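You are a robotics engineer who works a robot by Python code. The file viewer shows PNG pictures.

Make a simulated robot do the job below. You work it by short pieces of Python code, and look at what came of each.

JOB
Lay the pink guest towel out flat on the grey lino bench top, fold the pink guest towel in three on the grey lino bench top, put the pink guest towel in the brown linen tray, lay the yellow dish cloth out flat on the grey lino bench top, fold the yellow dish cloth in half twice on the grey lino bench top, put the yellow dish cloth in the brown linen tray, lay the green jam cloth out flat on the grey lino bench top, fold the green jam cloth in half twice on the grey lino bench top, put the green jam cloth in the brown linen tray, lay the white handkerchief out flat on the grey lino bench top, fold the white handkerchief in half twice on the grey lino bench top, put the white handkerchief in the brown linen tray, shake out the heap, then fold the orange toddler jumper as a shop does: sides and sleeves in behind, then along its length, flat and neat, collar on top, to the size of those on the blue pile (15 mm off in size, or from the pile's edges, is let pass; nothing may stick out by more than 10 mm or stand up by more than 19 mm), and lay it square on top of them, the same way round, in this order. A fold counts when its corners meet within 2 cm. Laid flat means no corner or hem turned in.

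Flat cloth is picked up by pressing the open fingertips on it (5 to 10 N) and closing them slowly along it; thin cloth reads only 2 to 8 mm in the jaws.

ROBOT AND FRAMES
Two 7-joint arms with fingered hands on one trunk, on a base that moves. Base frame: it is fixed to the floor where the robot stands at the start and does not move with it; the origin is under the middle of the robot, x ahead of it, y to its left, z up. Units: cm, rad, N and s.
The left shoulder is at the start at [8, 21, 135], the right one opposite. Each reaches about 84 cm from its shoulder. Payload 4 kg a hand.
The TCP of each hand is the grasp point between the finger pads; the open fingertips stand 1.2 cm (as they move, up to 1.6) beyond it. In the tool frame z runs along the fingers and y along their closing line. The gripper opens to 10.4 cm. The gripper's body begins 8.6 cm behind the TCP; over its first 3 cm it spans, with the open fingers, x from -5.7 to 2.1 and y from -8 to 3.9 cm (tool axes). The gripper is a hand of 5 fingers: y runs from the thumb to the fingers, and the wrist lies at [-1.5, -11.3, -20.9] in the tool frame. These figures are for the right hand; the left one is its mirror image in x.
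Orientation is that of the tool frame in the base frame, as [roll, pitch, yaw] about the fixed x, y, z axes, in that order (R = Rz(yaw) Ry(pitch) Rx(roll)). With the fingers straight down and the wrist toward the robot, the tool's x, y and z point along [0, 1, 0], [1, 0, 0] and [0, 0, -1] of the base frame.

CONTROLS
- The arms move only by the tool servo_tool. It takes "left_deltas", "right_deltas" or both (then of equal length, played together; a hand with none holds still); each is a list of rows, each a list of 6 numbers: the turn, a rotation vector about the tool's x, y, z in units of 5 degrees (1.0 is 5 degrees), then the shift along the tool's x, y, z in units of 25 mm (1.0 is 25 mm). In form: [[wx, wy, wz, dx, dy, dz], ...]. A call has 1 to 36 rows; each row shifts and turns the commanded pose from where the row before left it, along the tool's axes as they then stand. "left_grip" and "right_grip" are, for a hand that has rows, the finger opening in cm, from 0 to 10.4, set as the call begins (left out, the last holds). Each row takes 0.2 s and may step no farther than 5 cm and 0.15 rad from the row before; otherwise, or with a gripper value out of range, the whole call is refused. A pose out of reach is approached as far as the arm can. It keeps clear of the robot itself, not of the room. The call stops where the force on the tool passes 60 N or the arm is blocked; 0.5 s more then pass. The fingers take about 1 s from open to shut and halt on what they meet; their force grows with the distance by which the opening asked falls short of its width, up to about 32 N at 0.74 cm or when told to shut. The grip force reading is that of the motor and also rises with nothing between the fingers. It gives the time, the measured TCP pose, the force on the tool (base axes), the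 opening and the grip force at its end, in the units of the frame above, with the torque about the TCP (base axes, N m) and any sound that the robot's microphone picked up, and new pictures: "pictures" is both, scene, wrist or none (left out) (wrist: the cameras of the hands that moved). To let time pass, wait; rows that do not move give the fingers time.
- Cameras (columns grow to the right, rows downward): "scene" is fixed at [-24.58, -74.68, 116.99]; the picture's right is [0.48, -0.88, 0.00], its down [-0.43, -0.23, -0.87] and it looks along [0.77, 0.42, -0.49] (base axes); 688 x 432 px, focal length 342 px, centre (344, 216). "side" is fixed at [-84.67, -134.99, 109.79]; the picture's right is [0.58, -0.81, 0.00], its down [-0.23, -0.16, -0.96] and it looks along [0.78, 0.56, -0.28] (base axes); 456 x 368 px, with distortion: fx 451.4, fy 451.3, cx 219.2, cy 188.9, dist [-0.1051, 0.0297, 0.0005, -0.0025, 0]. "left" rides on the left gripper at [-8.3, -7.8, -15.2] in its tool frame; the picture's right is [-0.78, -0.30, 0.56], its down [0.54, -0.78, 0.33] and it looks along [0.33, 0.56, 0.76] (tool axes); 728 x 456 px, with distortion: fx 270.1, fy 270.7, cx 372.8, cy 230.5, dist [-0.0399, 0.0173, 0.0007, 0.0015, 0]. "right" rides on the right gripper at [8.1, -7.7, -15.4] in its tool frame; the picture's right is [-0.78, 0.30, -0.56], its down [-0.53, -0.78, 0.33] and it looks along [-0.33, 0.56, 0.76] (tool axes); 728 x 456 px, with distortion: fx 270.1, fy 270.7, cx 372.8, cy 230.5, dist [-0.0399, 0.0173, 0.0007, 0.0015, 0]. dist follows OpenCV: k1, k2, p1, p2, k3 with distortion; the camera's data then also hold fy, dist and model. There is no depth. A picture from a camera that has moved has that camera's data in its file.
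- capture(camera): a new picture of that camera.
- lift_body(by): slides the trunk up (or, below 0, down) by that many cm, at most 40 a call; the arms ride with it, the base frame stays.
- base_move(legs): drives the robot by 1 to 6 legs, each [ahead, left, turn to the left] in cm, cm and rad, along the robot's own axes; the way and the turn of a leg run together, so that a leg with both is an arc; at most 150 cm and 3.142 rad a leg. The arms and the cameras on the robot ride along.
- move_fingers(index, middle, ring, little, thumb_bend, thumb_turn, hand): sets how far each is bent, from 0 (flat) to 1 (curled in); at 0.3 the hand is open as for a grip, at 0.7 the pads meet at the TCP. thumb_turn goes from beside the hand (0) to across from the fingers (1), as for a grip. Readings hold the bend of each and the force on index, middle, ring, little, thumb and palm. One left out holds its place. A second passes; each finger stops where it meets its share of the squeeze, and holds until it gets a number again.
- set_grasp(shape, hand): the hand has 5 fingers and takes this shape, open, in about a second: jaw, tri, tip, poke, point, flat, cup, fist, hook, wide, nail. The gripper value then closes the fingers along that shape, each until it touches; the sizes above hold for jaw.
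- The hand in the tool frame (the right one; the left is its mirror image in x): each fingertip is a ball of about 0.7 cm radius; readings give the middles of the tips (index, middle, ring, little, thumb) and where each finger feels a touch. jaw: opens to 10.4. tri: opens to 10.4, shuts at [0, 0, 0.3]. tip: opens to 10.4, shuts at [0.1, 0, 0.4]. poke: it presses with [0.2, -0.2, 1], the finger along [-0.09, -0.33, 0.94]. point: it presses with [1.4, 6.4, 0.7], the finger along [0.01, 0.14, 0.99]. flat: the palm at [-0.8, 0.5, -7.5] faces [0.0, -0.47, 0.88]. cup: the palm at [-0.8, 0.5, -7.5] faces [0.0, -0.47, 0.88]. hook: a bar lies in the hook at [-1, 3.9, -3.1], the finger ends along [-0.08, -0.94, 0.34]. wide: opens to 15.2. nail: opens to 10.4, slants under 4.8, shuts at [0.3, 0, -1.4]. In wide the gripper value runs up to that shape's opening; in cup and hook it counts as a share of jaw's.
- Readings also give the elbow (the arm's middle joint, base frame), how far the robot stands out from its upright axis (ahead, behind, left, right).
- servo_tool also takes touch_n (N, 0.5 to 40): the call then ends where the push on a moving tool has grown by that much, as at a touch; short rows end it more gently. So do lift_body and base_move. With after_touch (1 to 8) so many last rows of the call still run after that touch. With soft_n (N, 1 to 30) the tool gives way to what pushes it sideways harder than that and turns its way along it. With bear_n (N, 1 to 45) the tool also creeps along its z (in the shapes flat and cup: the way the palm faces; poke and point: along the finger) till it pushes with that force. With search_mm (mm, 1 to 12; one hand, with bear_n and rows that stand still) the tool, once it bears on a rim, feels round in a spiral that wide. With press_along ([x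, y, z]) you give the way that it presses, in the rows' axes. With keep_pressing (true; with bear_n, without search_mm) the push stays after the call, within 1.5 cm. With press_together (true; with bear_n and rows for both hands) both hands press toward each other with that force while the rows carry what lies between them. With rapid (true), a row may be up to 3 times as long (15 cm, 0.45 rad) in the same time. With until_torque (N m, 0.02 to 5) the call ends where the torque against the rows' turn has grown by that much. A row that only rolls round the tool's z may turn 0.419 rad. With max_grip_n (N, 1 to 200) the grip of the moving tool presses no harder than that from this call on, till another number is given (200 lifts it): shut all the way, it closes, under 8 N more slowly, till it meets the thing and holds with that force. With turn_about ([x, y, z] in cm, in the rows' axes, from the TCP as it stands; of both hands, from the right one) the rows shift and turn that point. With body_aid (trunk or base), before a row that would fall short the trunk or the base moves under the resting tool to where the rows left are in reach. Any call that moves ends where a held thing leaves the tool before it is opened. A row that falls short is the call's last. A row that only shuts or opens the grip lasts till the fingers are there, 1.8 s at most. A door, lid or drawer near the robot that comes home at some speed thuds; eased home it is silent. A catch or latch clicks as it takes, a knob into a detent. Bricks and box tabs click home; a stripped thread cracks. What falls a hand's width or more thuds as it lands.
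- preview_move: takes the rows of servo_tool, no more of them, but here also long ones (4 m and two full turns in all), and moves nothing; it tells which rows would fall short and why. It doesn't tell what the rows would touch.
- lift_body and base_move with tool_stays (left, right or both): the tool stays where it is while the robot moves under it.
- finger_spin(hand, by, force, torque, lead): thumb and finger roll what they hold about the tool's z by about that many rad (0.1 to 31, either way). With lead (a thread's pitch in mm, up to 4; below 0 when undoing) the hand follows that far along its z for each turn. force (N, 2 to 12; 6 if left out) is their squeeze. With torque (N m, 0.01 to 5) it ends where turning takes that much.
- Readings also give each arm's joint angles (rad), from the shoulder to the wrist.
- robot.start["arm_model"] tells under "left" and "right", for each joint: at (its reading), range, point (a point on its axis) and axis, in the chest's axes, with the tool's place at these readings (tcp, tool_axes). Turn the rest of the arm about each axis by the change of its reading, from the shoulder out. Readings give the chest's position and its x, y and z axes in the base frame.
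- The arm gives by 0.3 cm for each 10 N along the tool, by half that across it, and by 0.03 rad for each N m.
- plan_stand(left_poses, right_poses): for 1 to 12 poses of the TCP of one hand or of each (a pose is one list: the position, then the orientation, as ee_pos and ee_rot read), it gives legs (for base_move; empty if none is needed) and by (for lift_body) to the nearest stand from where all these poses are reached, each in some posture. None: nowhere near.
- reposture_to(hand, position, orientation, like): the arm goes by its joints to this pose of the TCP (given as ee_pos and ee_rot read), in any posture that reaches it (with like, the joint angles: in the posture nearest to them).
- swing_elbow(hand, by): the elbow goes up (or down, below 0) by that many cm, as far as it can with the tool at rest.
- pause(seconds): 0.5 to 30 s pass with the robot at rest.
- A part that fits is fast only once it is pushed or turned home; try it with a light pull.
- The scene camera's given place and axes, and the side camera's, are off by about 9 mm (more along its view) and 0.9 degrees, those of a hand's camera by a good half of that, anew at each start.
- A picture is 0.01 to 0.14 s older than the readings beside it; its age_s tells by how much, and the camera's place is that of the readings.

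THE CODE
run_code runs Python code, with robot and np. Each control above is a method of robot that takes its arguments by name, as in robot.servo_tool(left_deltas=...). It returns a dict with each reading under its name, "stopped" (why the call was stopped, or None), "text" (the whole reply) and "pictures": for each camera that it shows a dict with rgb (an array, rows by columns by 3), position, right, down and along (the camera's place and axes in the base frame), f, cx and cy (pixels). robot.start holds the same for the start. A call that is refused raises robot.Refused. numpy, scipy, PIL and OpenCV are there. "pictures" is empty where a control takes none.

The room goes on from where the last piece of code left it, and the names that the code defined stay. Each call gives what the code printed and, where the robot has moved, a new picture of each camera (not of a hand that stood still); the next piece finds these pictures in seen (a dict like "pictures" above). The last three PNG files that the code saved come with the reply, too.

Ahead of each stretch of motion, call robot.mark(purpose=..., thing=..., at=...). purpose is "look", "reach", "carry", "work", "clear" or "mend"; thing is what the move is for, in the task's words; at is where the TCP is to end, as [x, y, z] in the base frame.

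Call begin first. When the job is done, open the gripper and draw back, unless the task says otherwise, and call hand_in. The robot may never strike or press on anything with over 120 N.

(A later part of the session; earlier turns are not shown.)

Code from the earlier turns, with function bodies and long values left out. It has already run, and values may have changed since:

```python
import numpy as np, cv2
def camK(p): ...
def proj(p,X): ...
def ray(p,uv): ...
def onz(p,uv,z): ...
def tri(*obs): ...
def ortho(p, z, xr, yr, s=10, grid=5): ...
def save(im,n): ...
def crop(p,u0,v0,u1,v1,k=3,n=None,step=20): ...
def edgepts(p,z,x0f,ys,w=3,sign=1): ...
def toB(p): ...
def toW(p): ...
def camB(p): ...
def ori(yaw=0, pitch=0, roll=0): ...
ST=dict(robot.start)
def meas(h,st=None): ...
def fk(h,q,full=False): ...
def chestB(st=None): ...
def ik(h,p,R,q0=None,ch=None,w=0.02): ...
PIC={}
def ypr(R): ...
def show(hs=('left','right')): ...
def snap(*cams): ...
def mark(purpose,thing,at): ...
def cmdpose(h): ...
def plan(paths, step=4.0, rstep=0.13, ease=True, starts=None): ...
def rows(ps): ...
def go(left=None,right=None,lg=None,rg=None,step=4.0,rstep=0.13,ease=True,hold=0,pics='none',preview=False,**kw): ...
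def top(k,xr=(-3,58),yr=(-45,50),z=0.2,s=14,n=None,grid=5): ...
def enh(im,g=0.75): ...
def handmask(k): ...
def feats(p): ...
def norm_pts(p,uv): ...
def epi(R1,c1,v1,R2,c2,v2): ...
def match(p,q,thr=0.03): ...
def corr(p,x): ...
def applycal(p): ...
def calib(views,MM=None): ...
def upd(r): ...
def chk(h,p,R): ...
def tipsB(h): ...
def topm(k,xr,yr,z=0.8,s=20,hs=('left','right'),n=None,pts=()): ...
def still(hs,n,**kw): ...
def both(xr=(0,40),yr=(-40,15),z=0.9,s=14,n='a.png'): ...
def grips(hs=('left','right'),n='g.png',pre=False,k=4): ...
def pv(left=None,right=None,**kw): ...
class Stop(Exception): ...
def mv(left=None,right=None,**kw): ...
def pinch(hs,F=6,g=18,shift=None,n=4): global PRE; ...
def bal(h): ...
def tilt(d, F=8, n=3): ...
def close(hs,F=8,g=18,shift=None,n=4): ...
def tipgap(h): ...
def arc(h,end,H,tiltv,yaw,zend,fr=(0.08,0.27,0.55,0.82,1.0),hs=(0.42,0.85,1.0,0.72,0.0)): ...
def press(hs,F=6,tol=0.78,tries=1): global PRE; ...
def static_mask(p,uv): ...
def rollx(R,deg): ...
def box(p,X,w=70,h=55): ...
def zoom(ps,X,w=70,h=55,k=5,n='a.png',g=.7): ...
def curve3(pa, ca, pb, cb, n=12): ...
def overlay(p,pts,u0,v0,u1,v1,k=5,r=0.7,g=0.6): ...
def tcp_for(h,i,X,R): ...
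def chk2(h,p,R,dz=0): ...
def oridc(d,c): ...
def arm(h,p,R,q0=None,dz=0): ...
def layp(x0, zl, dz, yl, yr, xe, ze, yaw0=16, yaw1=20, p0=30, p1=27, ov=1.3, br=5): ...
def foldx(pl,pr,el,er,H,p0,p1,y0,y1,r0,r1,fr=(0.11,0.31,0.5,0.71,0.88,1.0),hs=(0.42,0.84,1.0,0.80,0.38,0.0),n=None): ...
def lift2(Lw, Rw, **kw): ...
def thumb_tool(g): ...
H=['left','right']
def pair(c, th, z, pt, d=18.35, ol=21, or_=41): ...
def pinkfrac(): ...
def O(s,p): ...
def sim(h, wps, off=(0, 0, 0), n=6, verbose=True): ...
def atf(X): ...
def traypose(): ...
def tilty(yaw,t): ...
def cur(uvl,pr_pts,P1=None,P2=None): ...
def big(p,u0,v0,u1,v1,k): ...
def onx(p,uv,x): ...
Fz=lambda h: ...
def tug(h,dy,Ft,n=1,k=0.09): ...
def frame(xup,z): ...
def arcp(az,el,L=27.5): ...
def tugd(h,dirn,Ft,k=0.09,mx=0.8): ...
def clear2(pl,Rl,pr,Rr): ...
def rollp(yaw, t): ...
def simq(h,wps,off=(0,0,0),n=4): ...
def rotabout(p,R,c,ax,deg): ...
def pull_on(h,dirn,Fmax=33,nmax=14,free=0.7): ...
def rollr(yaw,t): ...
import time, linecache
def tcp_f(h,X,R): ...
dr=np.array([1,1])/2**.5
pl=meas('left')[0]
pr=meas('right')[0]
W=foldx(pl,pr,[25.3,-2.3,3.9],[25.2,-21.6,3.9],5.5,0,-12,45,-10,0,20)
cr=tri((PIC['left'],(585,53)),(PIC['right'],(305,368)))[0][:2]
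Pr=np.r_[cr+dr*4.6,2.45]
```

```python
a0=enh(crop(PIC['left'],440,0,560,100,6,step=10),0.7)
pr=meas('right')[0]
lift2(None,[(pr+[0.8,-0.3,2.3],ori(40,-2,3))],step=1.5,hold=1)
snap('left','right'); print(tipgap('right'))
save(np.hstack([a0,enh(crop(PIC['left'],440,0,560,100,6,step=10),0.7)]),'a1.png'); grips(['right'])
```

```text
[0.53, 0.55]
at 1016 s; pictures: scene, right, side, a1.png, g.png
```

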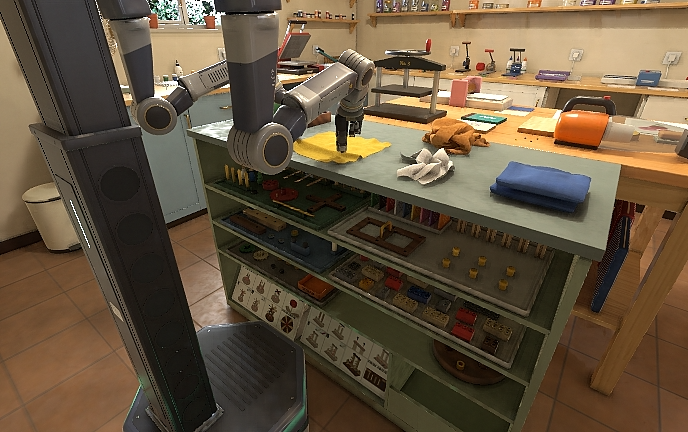

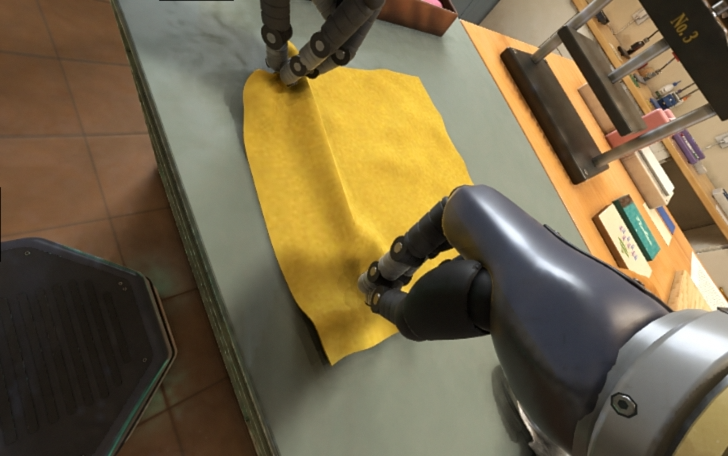

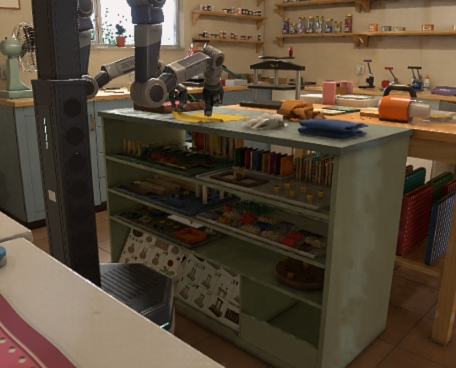

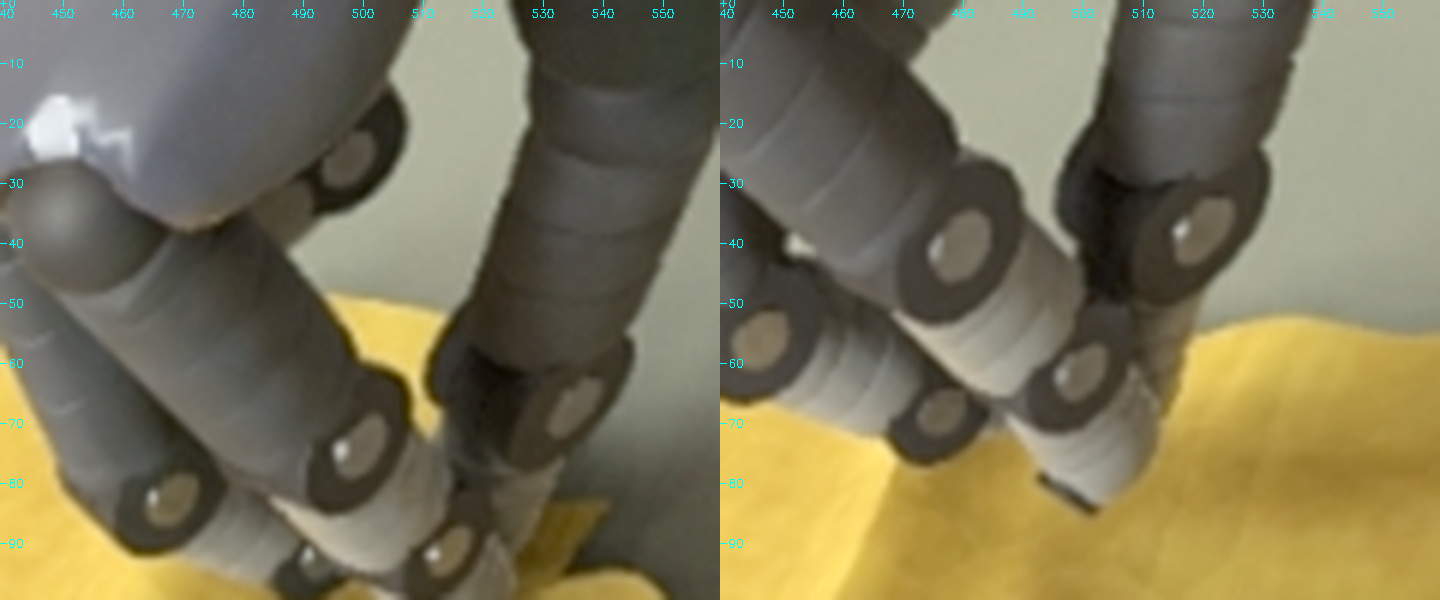

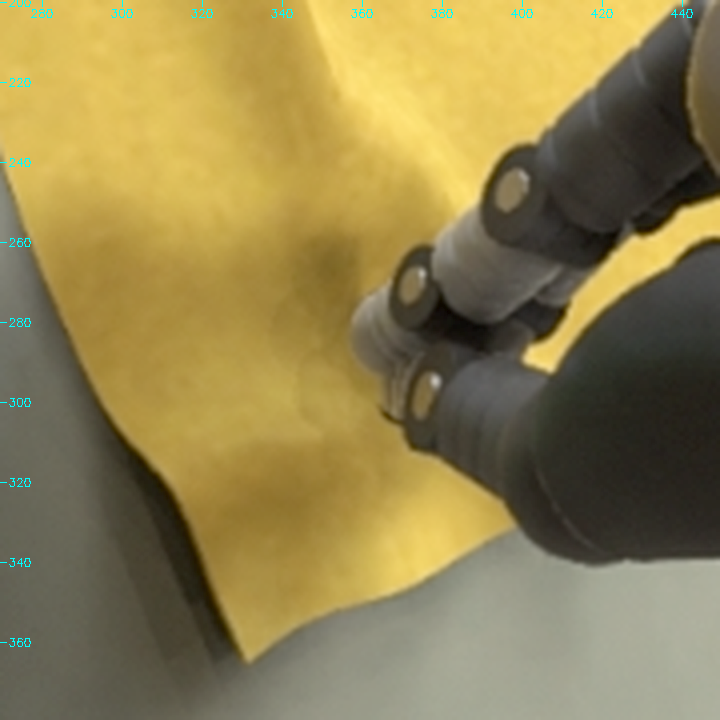

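```python
cr=onz(PIC['right'],(331,365),0.8)[:2]; print(cr)
save(np.hstack([top('right',(0,16),(-28,-12),z=0.8,s=36,grid=1),top('left',(0,16),(-28,-12),z=0.8,s=36,grid=1)]),'a1.png')
```

```text
[  4.44478896 -24.6276462 ]
at 1016 s; pictures: a1.png
```

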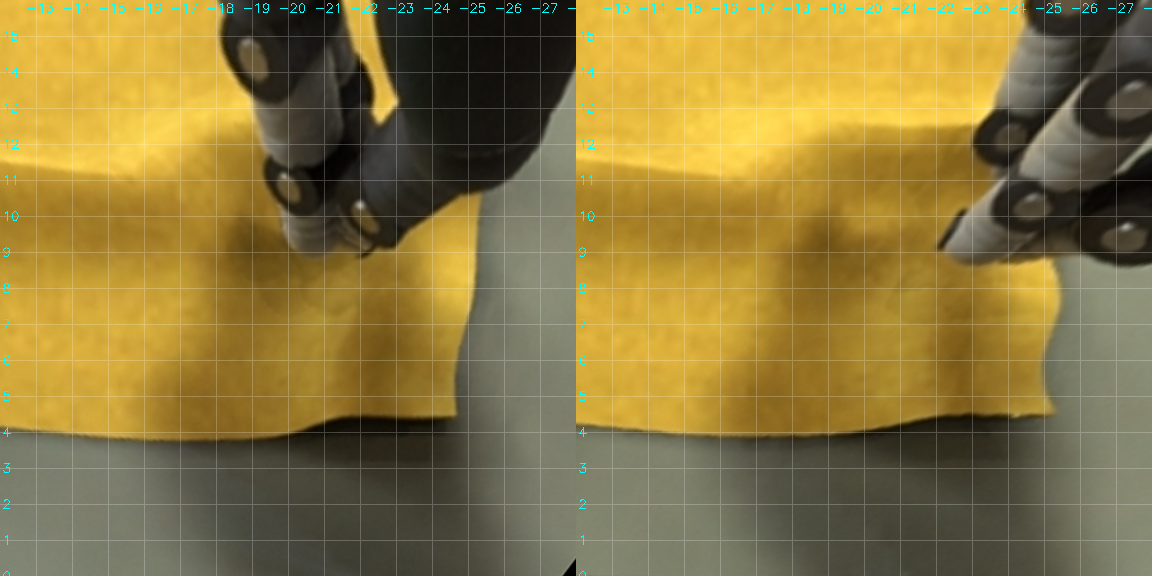

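```python
Rs=ori(24,0); F_=np.array([7.0,-22.2]); u=np.array([np.cos(np.radians(24)),np.sin(np.radians(24))])
Pr=np.r_[F_-u*2.6,2.3]
print(clear2(*meas('left'),Pr,Rs))
mv(right=[(Pr+[0.6,0.3,2.0],ori(28,0)),(Pr,Rs)],rg=3.7,step=1.2)
still(['right'],3,bear_n=4); print(bal('right')); show(['right']); snap('left','right')
save(np.hstack([enh(crop(PIC['right'],300,230,420,350,6,step=10),0.7),enh(crop(PIC['left'],490,30,610,150,6,step=10),0.7)]),'a1.png')
```

```text
(np.float64(10.42170660061387), 9, 9)
(4.0, 0.67, 0.63)
right p [  4.49 -23.23   2.33] ypr [24.2  0.3  0. ] F [ 0.  -0.3  4. ] gap 3.71 gf 0.0 ff [0.0, 0.0, 0.1, 0.0, 0.0, 0.0] elb [-35. -30.  16.]
at 1019 s; pictures: scene, right, side, a1.png
```

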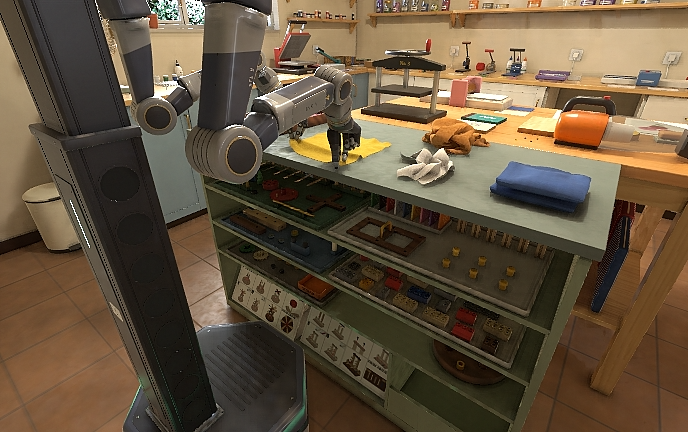

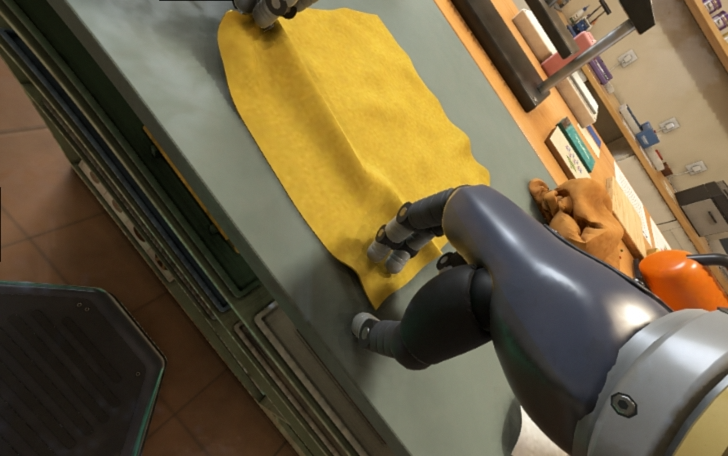

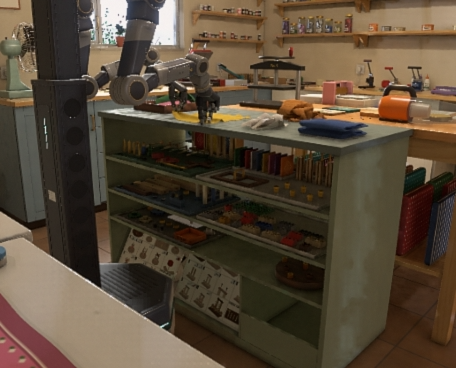

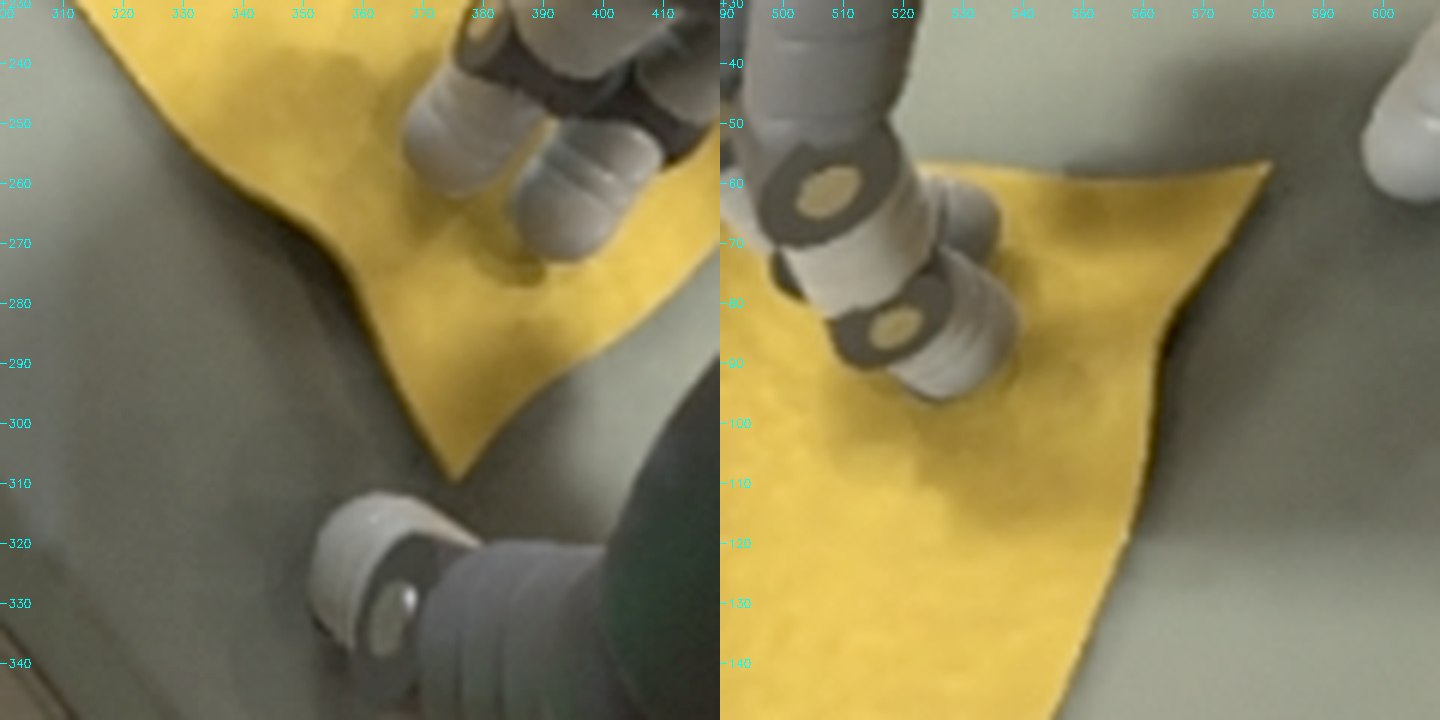

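```python
L,R_=PIC['left'],PIC['right']
print(tri((L,(581,56.5)),(R_,(375.7,310))),tri((L,(563,86)),(R_,(355,272))))
print(tipsB('right').round(2))
```

```text
(array([  4.03319648, -24.74254898,   0.67426528]), [0.02, 0.02]) (array([  4.31242973, -21.59677297,   1.09963572]), [0.02, 0.02])
[[  6.41 -21.31   1.88]
 [  7.09 -23.05   2.  ]
 [  4.83 -25.77   7.95]
 [  5.19 -26.82   8.53]
 [  2.01 -24.33   2.02]]
at 1019 s; pictures: none, as the robot has not moved
```

```python
cr=np.array([4.0,-24.75]); Pr=np.r_[cr+dr*3.2,2.4]; p=meas('right')[0]
mv(right=[(p+[0.1,0,1.0],ori(27,0)),(Pr+[-0.2,0,1.0],ori(43,0)),(Pr,ori(45,0))],rg=3.2,step=1.2)
press(['right'],5,tol=0.9); close(['right'],6,10)
grips(['right'],pre=True)
```

```text
bal {'right': (5.4, -0.49, 0.32)}
right pressed [  6.4  -22.48   2.24] [44.9, -0.3, 0.3]
right mid ([1.99, 1.89], (6.5, 0.82, 0.45)) dt 1.3 now [  6.47 -22.36   2.24] tipgap [0.5, 0.18] gap 0.02 F [0.7, -0.8, 6.8]
at 1024 s; pictures: scene, right, side, g.png
```

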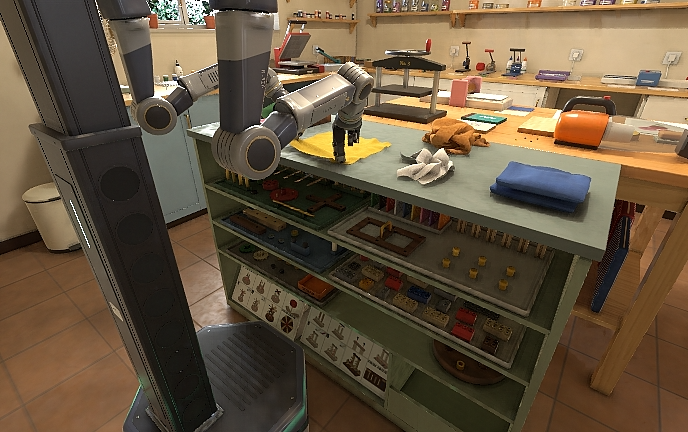

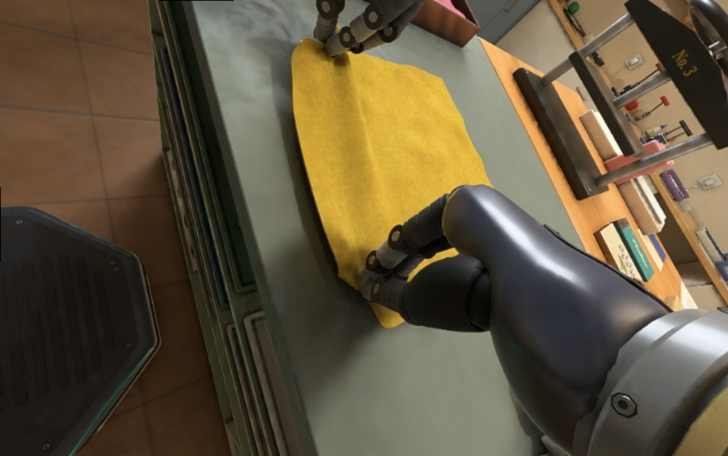

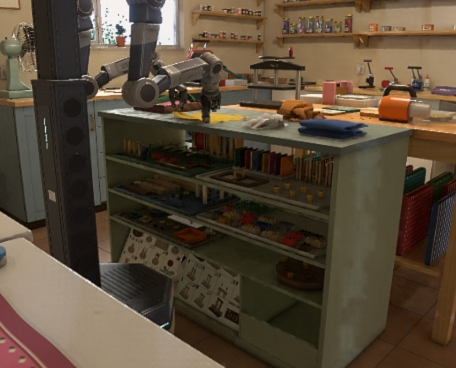

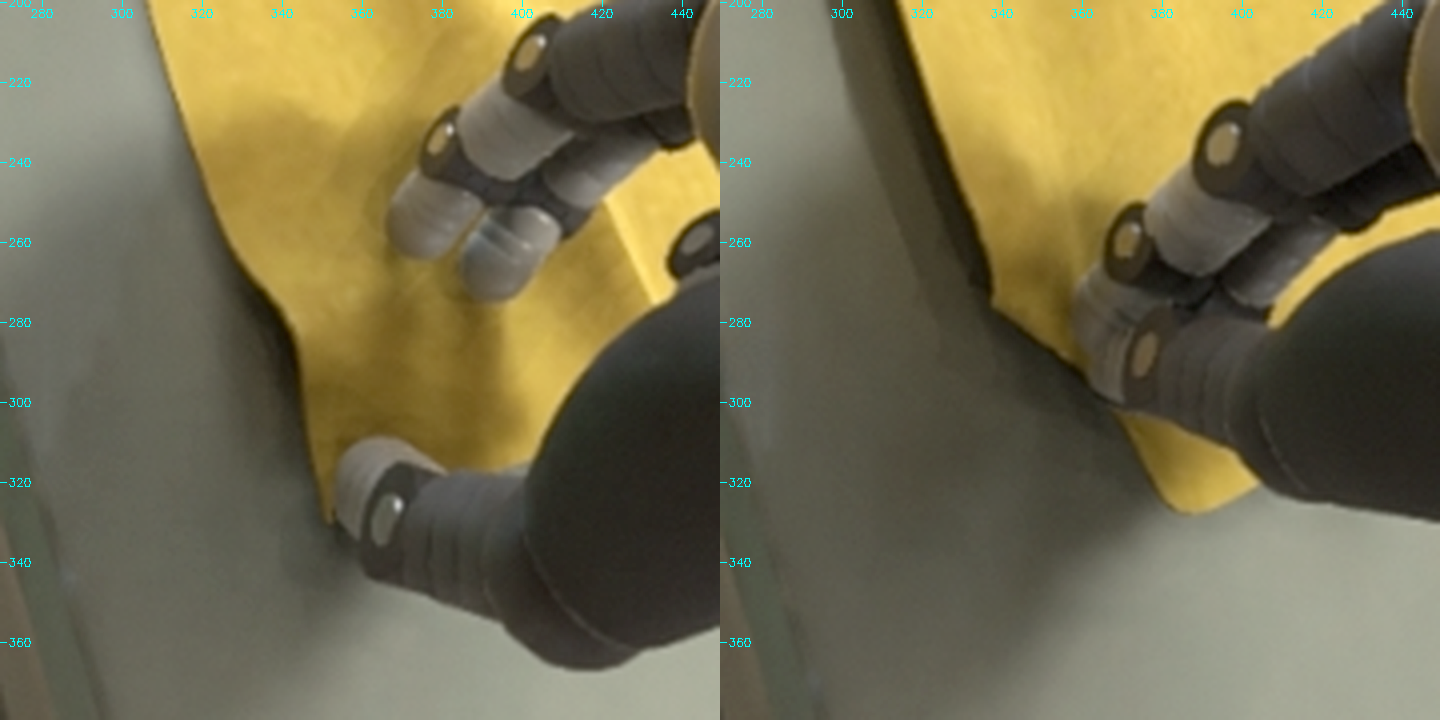

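```python
p=meas('right')[0]; pl,Rl=cmdpose('left')
mark('mend','yellow dish cloth',[2.6,-22.5,2.3])
Rd=ori(38,0)
lift2([(pl+[-0.5,0,-0.5],Rl),(pl+[-1,0,-1.0],ori(-42,0)),([8.0,-2.0,3.0],ori(-44,0))],[(p+[0.2,0,1.5],ori(44,0)),([9.2,-22.6,3.6],Rd),([9.4,-22.6,2.45],Rd)],step=1.3)
still(['right'],3,bear_n=3.5); show(); snap('left','right'); both((-2,36),(-30,8),z=0.8,s=18,n='b1.png')
```

```text
left p [ 8.13 -2.06  2.86] ypr [-44.    0.2  -0.3] F [-0.  -0.6 -0.6] gap 0.01 gf 10.0 ff [0.0, 0.1, 0.0, 0.1, 0.0, 0.0] elb [-27.  13.  14.]
right p [  9.43 -22.64   2.42] ypr [37.9 -0.3 -0.1] F [-0.7  0.9  4.2] gap 0.02 gf 10.3 ff [0.0, 0.0, 0.0, 0.0, 0.1, 0.0] elb [-27. -29.  15.]
at 1027 s; pictures: scene, right, left, side, b1.png
```

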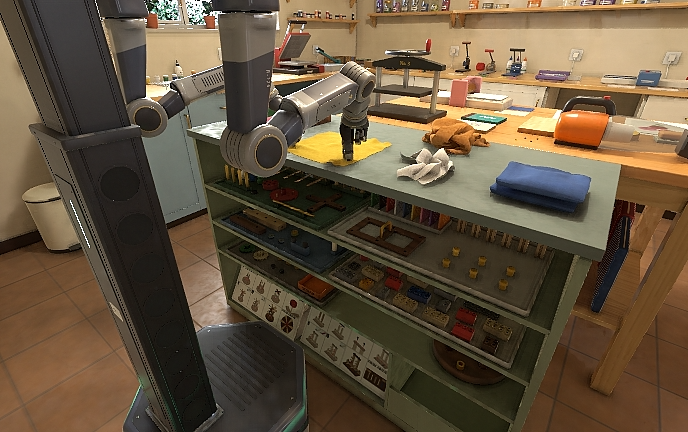

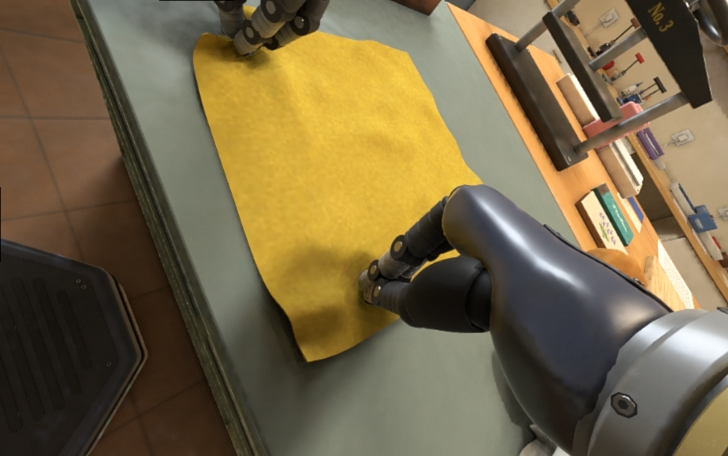

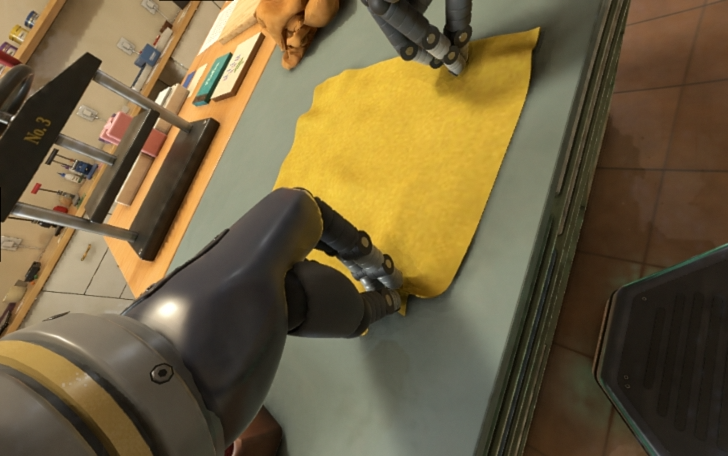

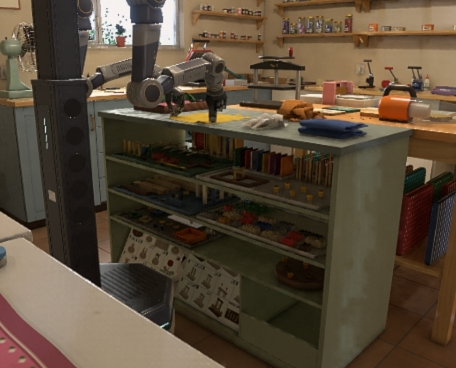

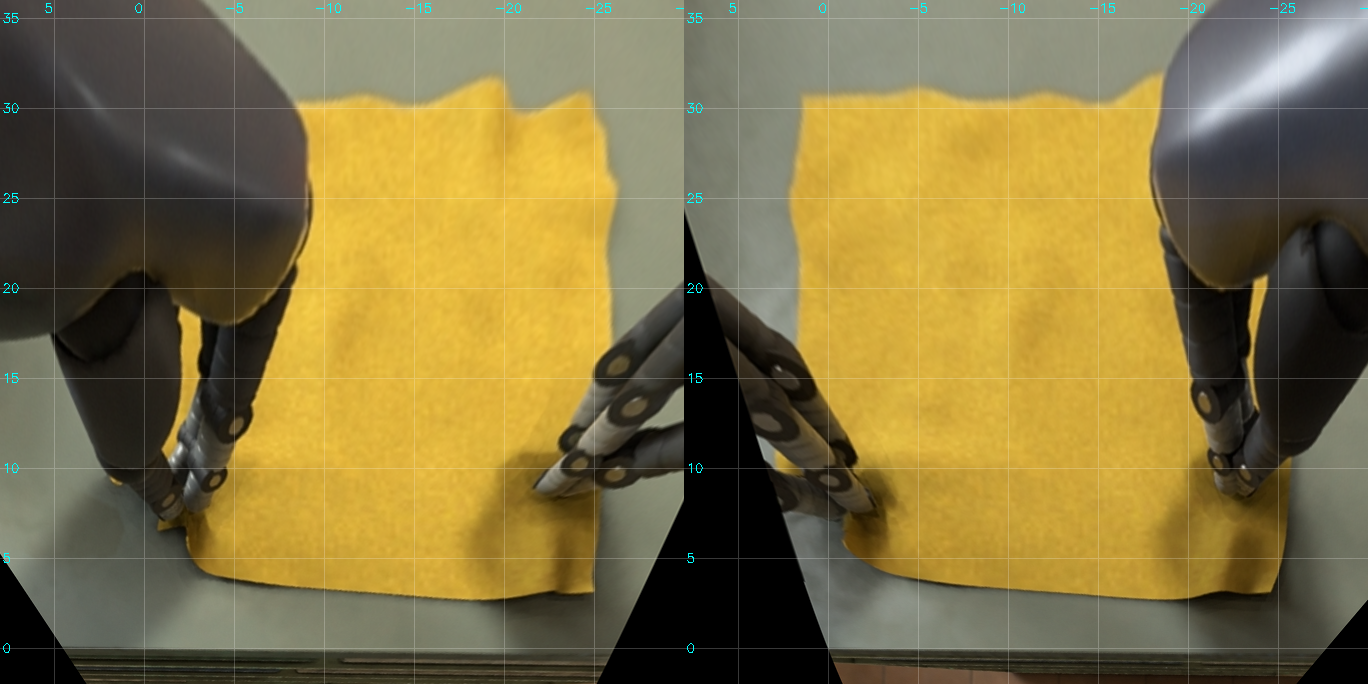

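```python
pl,Rl=cmdpose('left'); pr,Rr=cmdpose('right')
mv(left=[(pl+[-5.7,0,0],Rl)],right=[(pr+[-5.2,-0.2,0.0],Rr)],step=1.2,hold=1); show()
Rt=ori(42,38); G=4.6
def at_th(X,R,G): return np.array(X,float)-R@thumb_tool(G)
Wr=[(pr+[-5.3,-0.2,2.2],ori(39,5)),(at_th([-5.0,-26.2,2.0],ori(41,25),G),ori(41,25)),(at_th([-4.6,-25.6,-0.6],Rt,G),Rt)]
W2=[(at_th([-1.5,-23.6,-0.5],Rt,G),Rt)]
print([w[0].round(1) for w in Wr+W2],simq('right',Wr+W2))
mv(right=Wr,rg=G,step=2)
snap('left','right','scene'); print(tipsB('right').round(1))
save(np.hstack([enh(crop(PIC['right'],280,210,440,370,4),0.7),enh(crop(PIC['left'],440,0,600,160,4),0.7)]),'a1.png')
```

```text
left p [ 2.42 -2.09  2.91] ypr [-44.    0.3  -0.2] F [0.1 0.3 0.7] gap 0.01 gf 10.5 ff [0.1, 0.1, 0.0, 0.0, 0.0, 0.0] elb [-33.  12.  15.]
right p [  4.03 -22.99   2.21] ypr [37.9 -0.3 -0.1] F [ 1.  -0.1  4.1] gap 0.02 gf 10.1 ff [0.1, 0.1, 0.0, 0.1, 0.0, 0.0] elb [-33. -30.  16.]
[array([  4.1, -22.9,   4.5]), array([ -3. , -24.5,   3.6]), array([ -3. , -24.1,   1.6]), array([  0.1, -22.1,   1.7])] (0.0, np.float64(0.54), array([-42., -27.,  19.]), array([ 0.09, -0.5 ,  0.28,  1.71,  1.59, -1.07, -1.82]))
[[ -1.6 -21.7   3.1]
 [ -0.4 -22.8   3.1]
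 [ -4.3 -28.5   5.5]
 [ -3.8 -29.6   5.9]
 [ -4.6 -25.4  -0.6]]
at 1031 s; pictures: scene, right, left, side, a1.png
```

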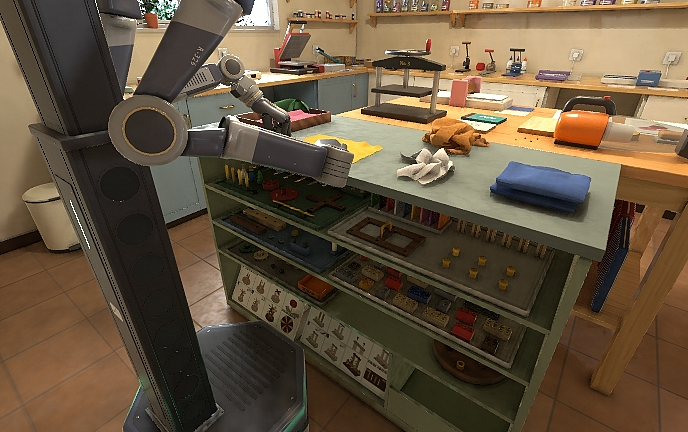

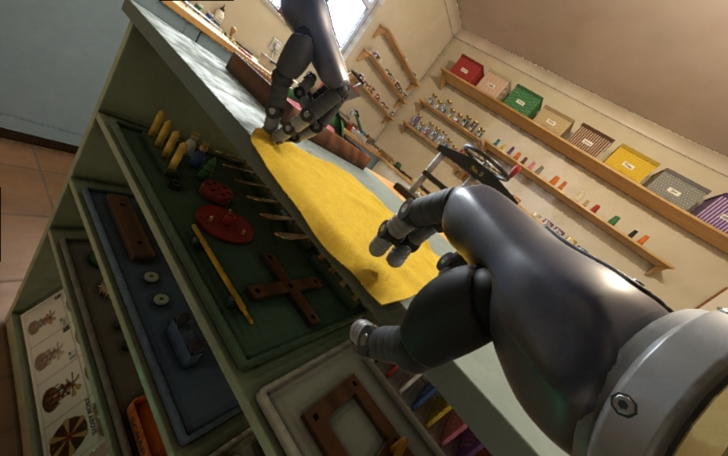

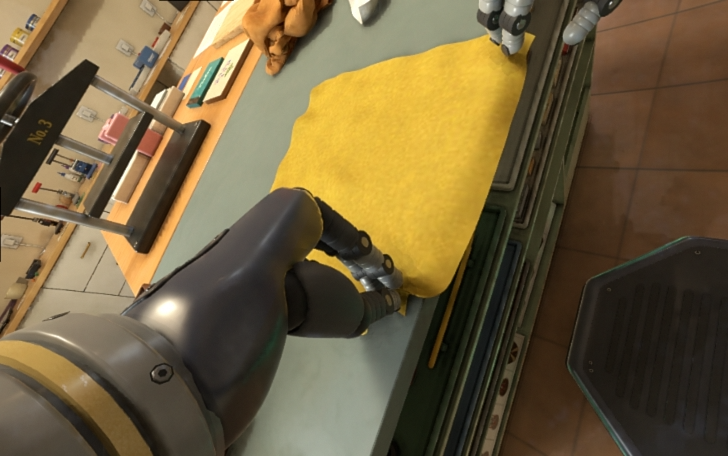

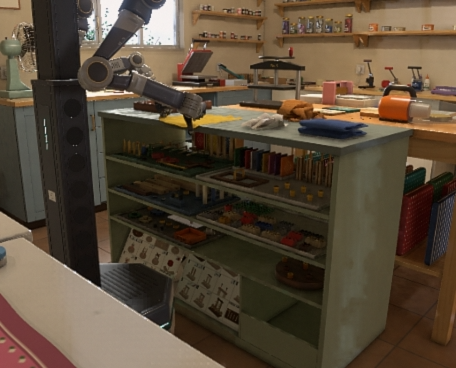

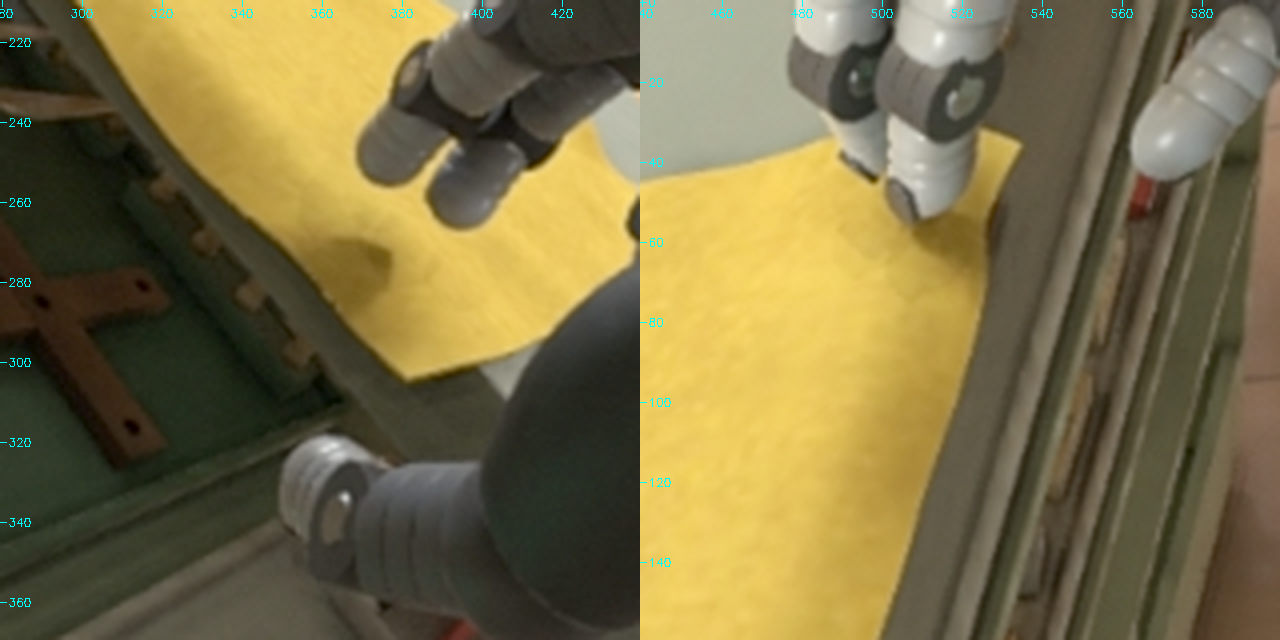

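```python
L,R_=PIC['left'],PIC['right']
print(tri((L,(534.5,35.5)),(R_,(381.5,304.5))), tri((L,(573,35)),(R_,(361,329))))
print(onz(L,(400,440),0.55),onz(L,(420,345),0.55),onz(R_,(400,302),0.55))
```

```text
(array([ -2.06142781, -24.78642091,   0.19746467]), [0.07, 0.07]) (array([ -4.49988807, -25.27303467,  -0.91304196]), [0.01, 0.01])
[-1.34713554  6.649758    0.55      ] [-0.68756493  0.7979747   0.55      ] [ -0.19281575 -25.33274981   0.55      ]
at 1031 s; pictures: none, as the robot has not moved
```

```python
mv(right=[(at_th([-3.4,-24.8,-1.1],Rt,G),Rt),(at_th([-1.35,-23.3,-1.0],Rt,G),Rt)],step=1.3); show(['right'])
Pe=np.array([-1.0,-23.1,1.5])-Rt@np.array([0,-0.75,0.3])
p0=cmdpose('right')[0]
go(right=[(p0+(Pe-p0)*0.5+[0,0,0.25],Rt),(Pe,Rt)],rg=0,step=0.7,ease=False,max_grip_n=10,hold=3)
show(['right']); print(tipgap('right')); snap('left','right')
save(np.hstack([enh(crop(PIC['right'],280,210,440,370,4),0.7),enh(crop(PIC['left'],440,0,600,160,4),0.7)]),'a1.png')
```

```text
right p [  0.46 -21.79   1.06] ypr [42.4 37.6  0. ] F [-0.4 -0.3 -0.1] gap 4.63 gf 0.0 ff [0.0, 0.0, 0.1, 0.0, 0.1, 0.1] elb [-42. -28.  19.]
right p [ -0.91 -22.83   2.15] ypr [41.9 38.1 -0. ] F [ 0.7 -0.2  0. ] gap 0.56 gf 0.2 ff [0.0, 0.1, 0.0, 0.0, 0.1, 0.0] elb [-43. -28.  20.]
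[1.88, 2.33]
at 1035 s; pictures: scene, right, side, a1.png
```

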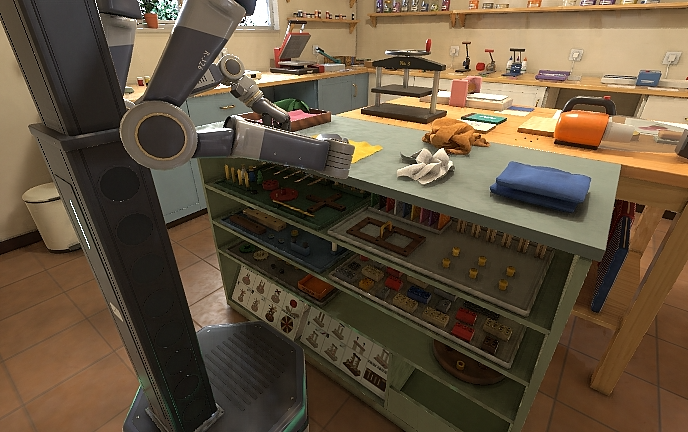

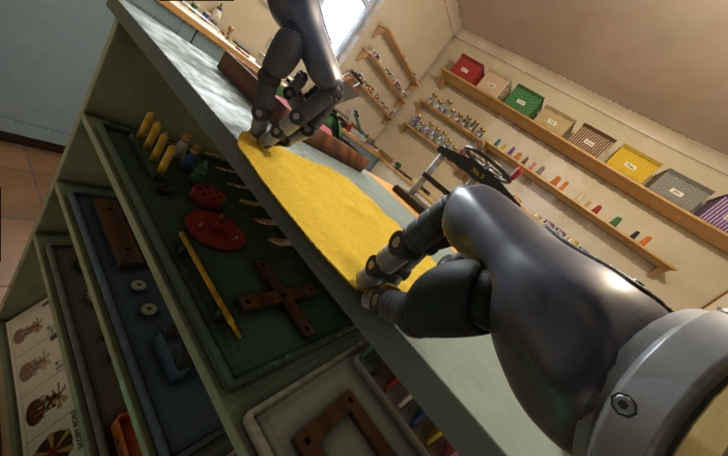

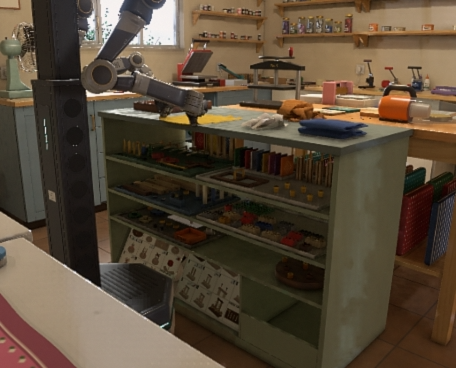

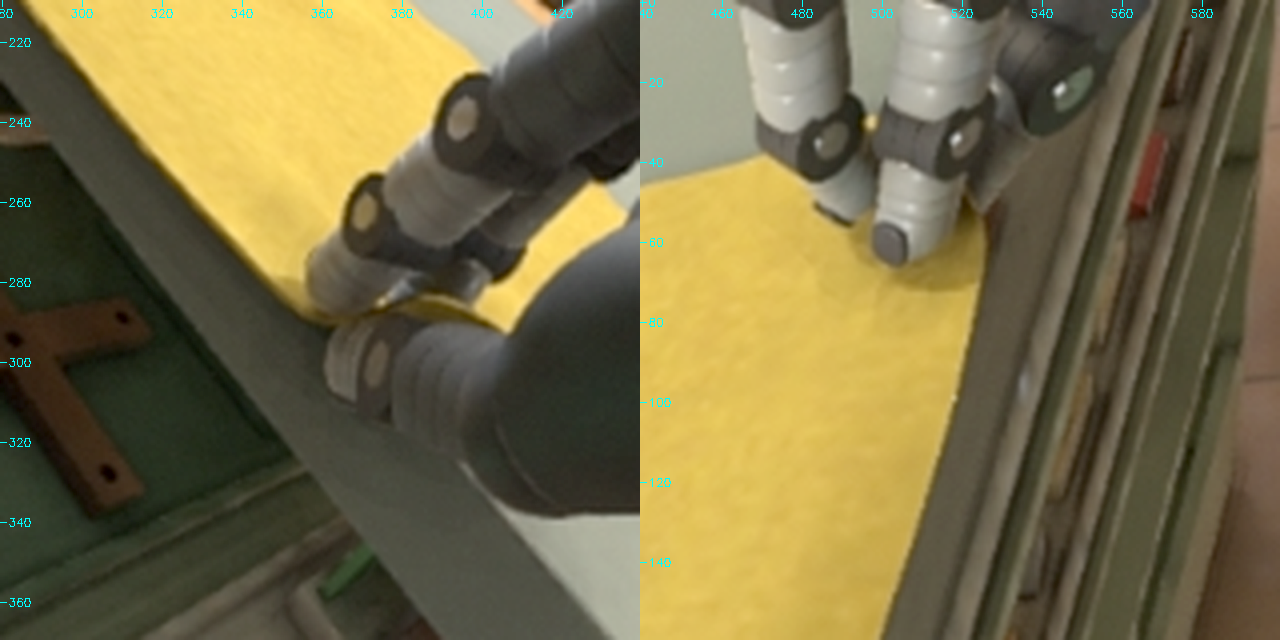

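```python
still(['right'],2,right_grip=0,max_grip_n=10); print(tipgap('right'),ST['right_grasp_force'])
snap('left','right'); both((-6,32),(-30,8),z=0.8,s=18,n='b1.png')
pl=meas('left')[0]; pr=meas('right')[0]
W=foldx(pl,pr,[18.8,-2.2,3.9],[21.0,-22.4,3.9],5.5,0,-12,44,-10,0,20)
fr=(0.11,0.31,0.5,0.71,0.88,1.0); hs=(0.42,0.84,1.0,0.80,0.38,0.0)
W['right']=[(p+[0,0,1.6*k],ori(42+(-5-42)*min(1,f*1.15),38+(-8-38)*min(1,f*1.15),18*min(1,1.5*f))) for (p,_),f,k in zip(W['right'],fr,hs)]
for h in H: print(h,simq(h,W[h]),[np.round(w[0],1).tolist() for w in W[h]])
print([round(clear2(*a,*b)[0],1) for a,b in zip(W['left'],W['right'])]); print(pv(W['left'],W['right']))
```

```text
[0.98, 1.2] 9.8
left (0.0, np.float64(0.53), array([-17.,  14.,  16.]), array([ 0.02,  0.37, -0.31,  1.46,  0.16, -1.28,  0.62])) [[4.2, -2.1, 5.3], [7.5, -2.1, 7.8], [10.6, -2.1, 8.9], [14.1, -2.2, 8.0], [16.8, -2.2, 5.9], [18.8, -2.2, 3.9]]
right (0.0, np.float64(0.52), array([-17., -28.,  16.]), array([-0.09,  0.38,  0.13,  1.42,  0.19, -1.27,  0.16])) [[1.5, -22.8, 5.3], [5.9, -22.7, 8.7], [10.0, -22.6, 10.1], [14.6, -22.5, 9.1], [18.4, -22.5, 6.4], [21.0, -22.4, 3.9]]
[np.float64(14.7), np.float64(14.2), np.float64(11.3), np.float64(9.3), np.float64(7.4), np.float64(7.4)]
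True
at 1036 s; pictures: scene, side, b1.png
```

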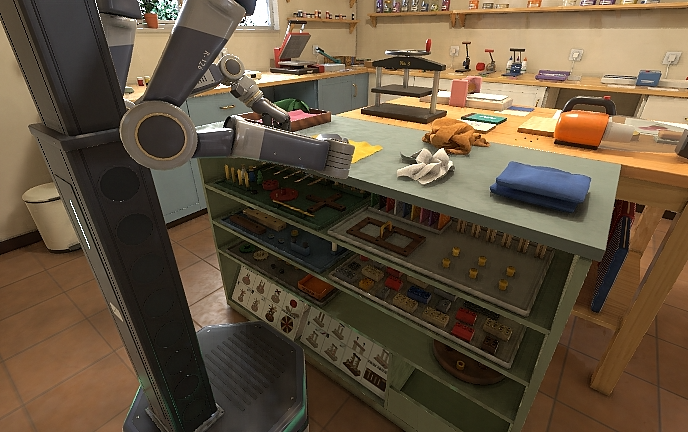

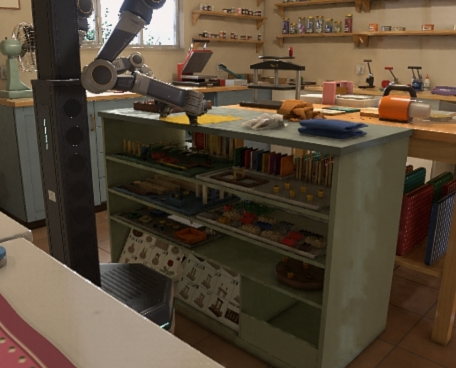

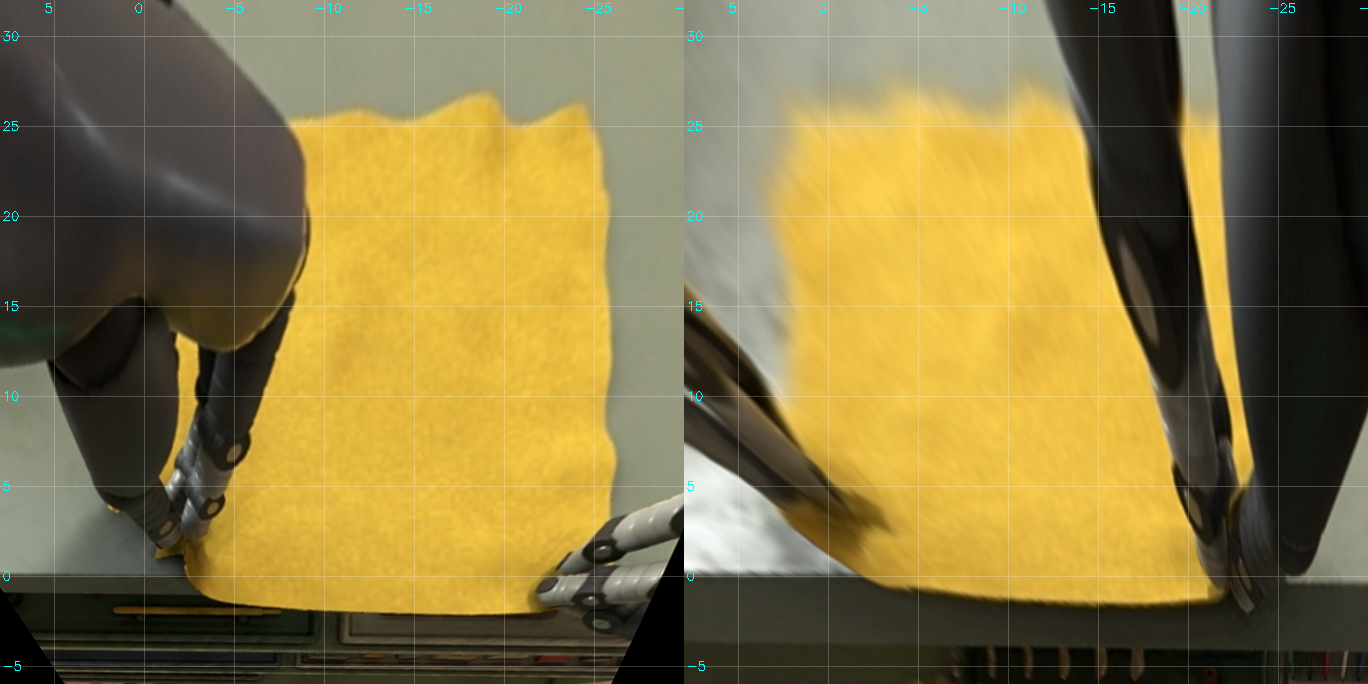

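```python
mark('work','yellow dish cloth',[20,-2.2,3.8])
mv(left=W['left'],right=W['right'],step=2.0,hold=1)
show(); print(tipgap('left'),tipgap('right')); snap('left','right','scene'); both((2,32),(-30,6),z=1.0,s=19,n='b1.png')
```

```text
left p [18.74 -2.28  3.9 ] ypr [  9.7 -12.1 -20. ] F [0.  0.5 0.2] gap 0.01 gf 9.9 ff [0.0, 0.0, 0.0, 0.1, 0.0, 0.1] elb [-17.  14.  16.]
right p [ 21.1  -22.51   3.91] ypr [-5.1 -8.3 18.2] F [-0.4 -0.8 -0.1] gap 0.0 gf 4.3 ff [0.0, 0.0, 0.1, 0.1, 0.1, 0.1] elb [-17. -28.  16.]
[1.13, 1.18] [0.92, 1.24]
at 1040 s; pictures: scene, right, left, side, b1.png
```

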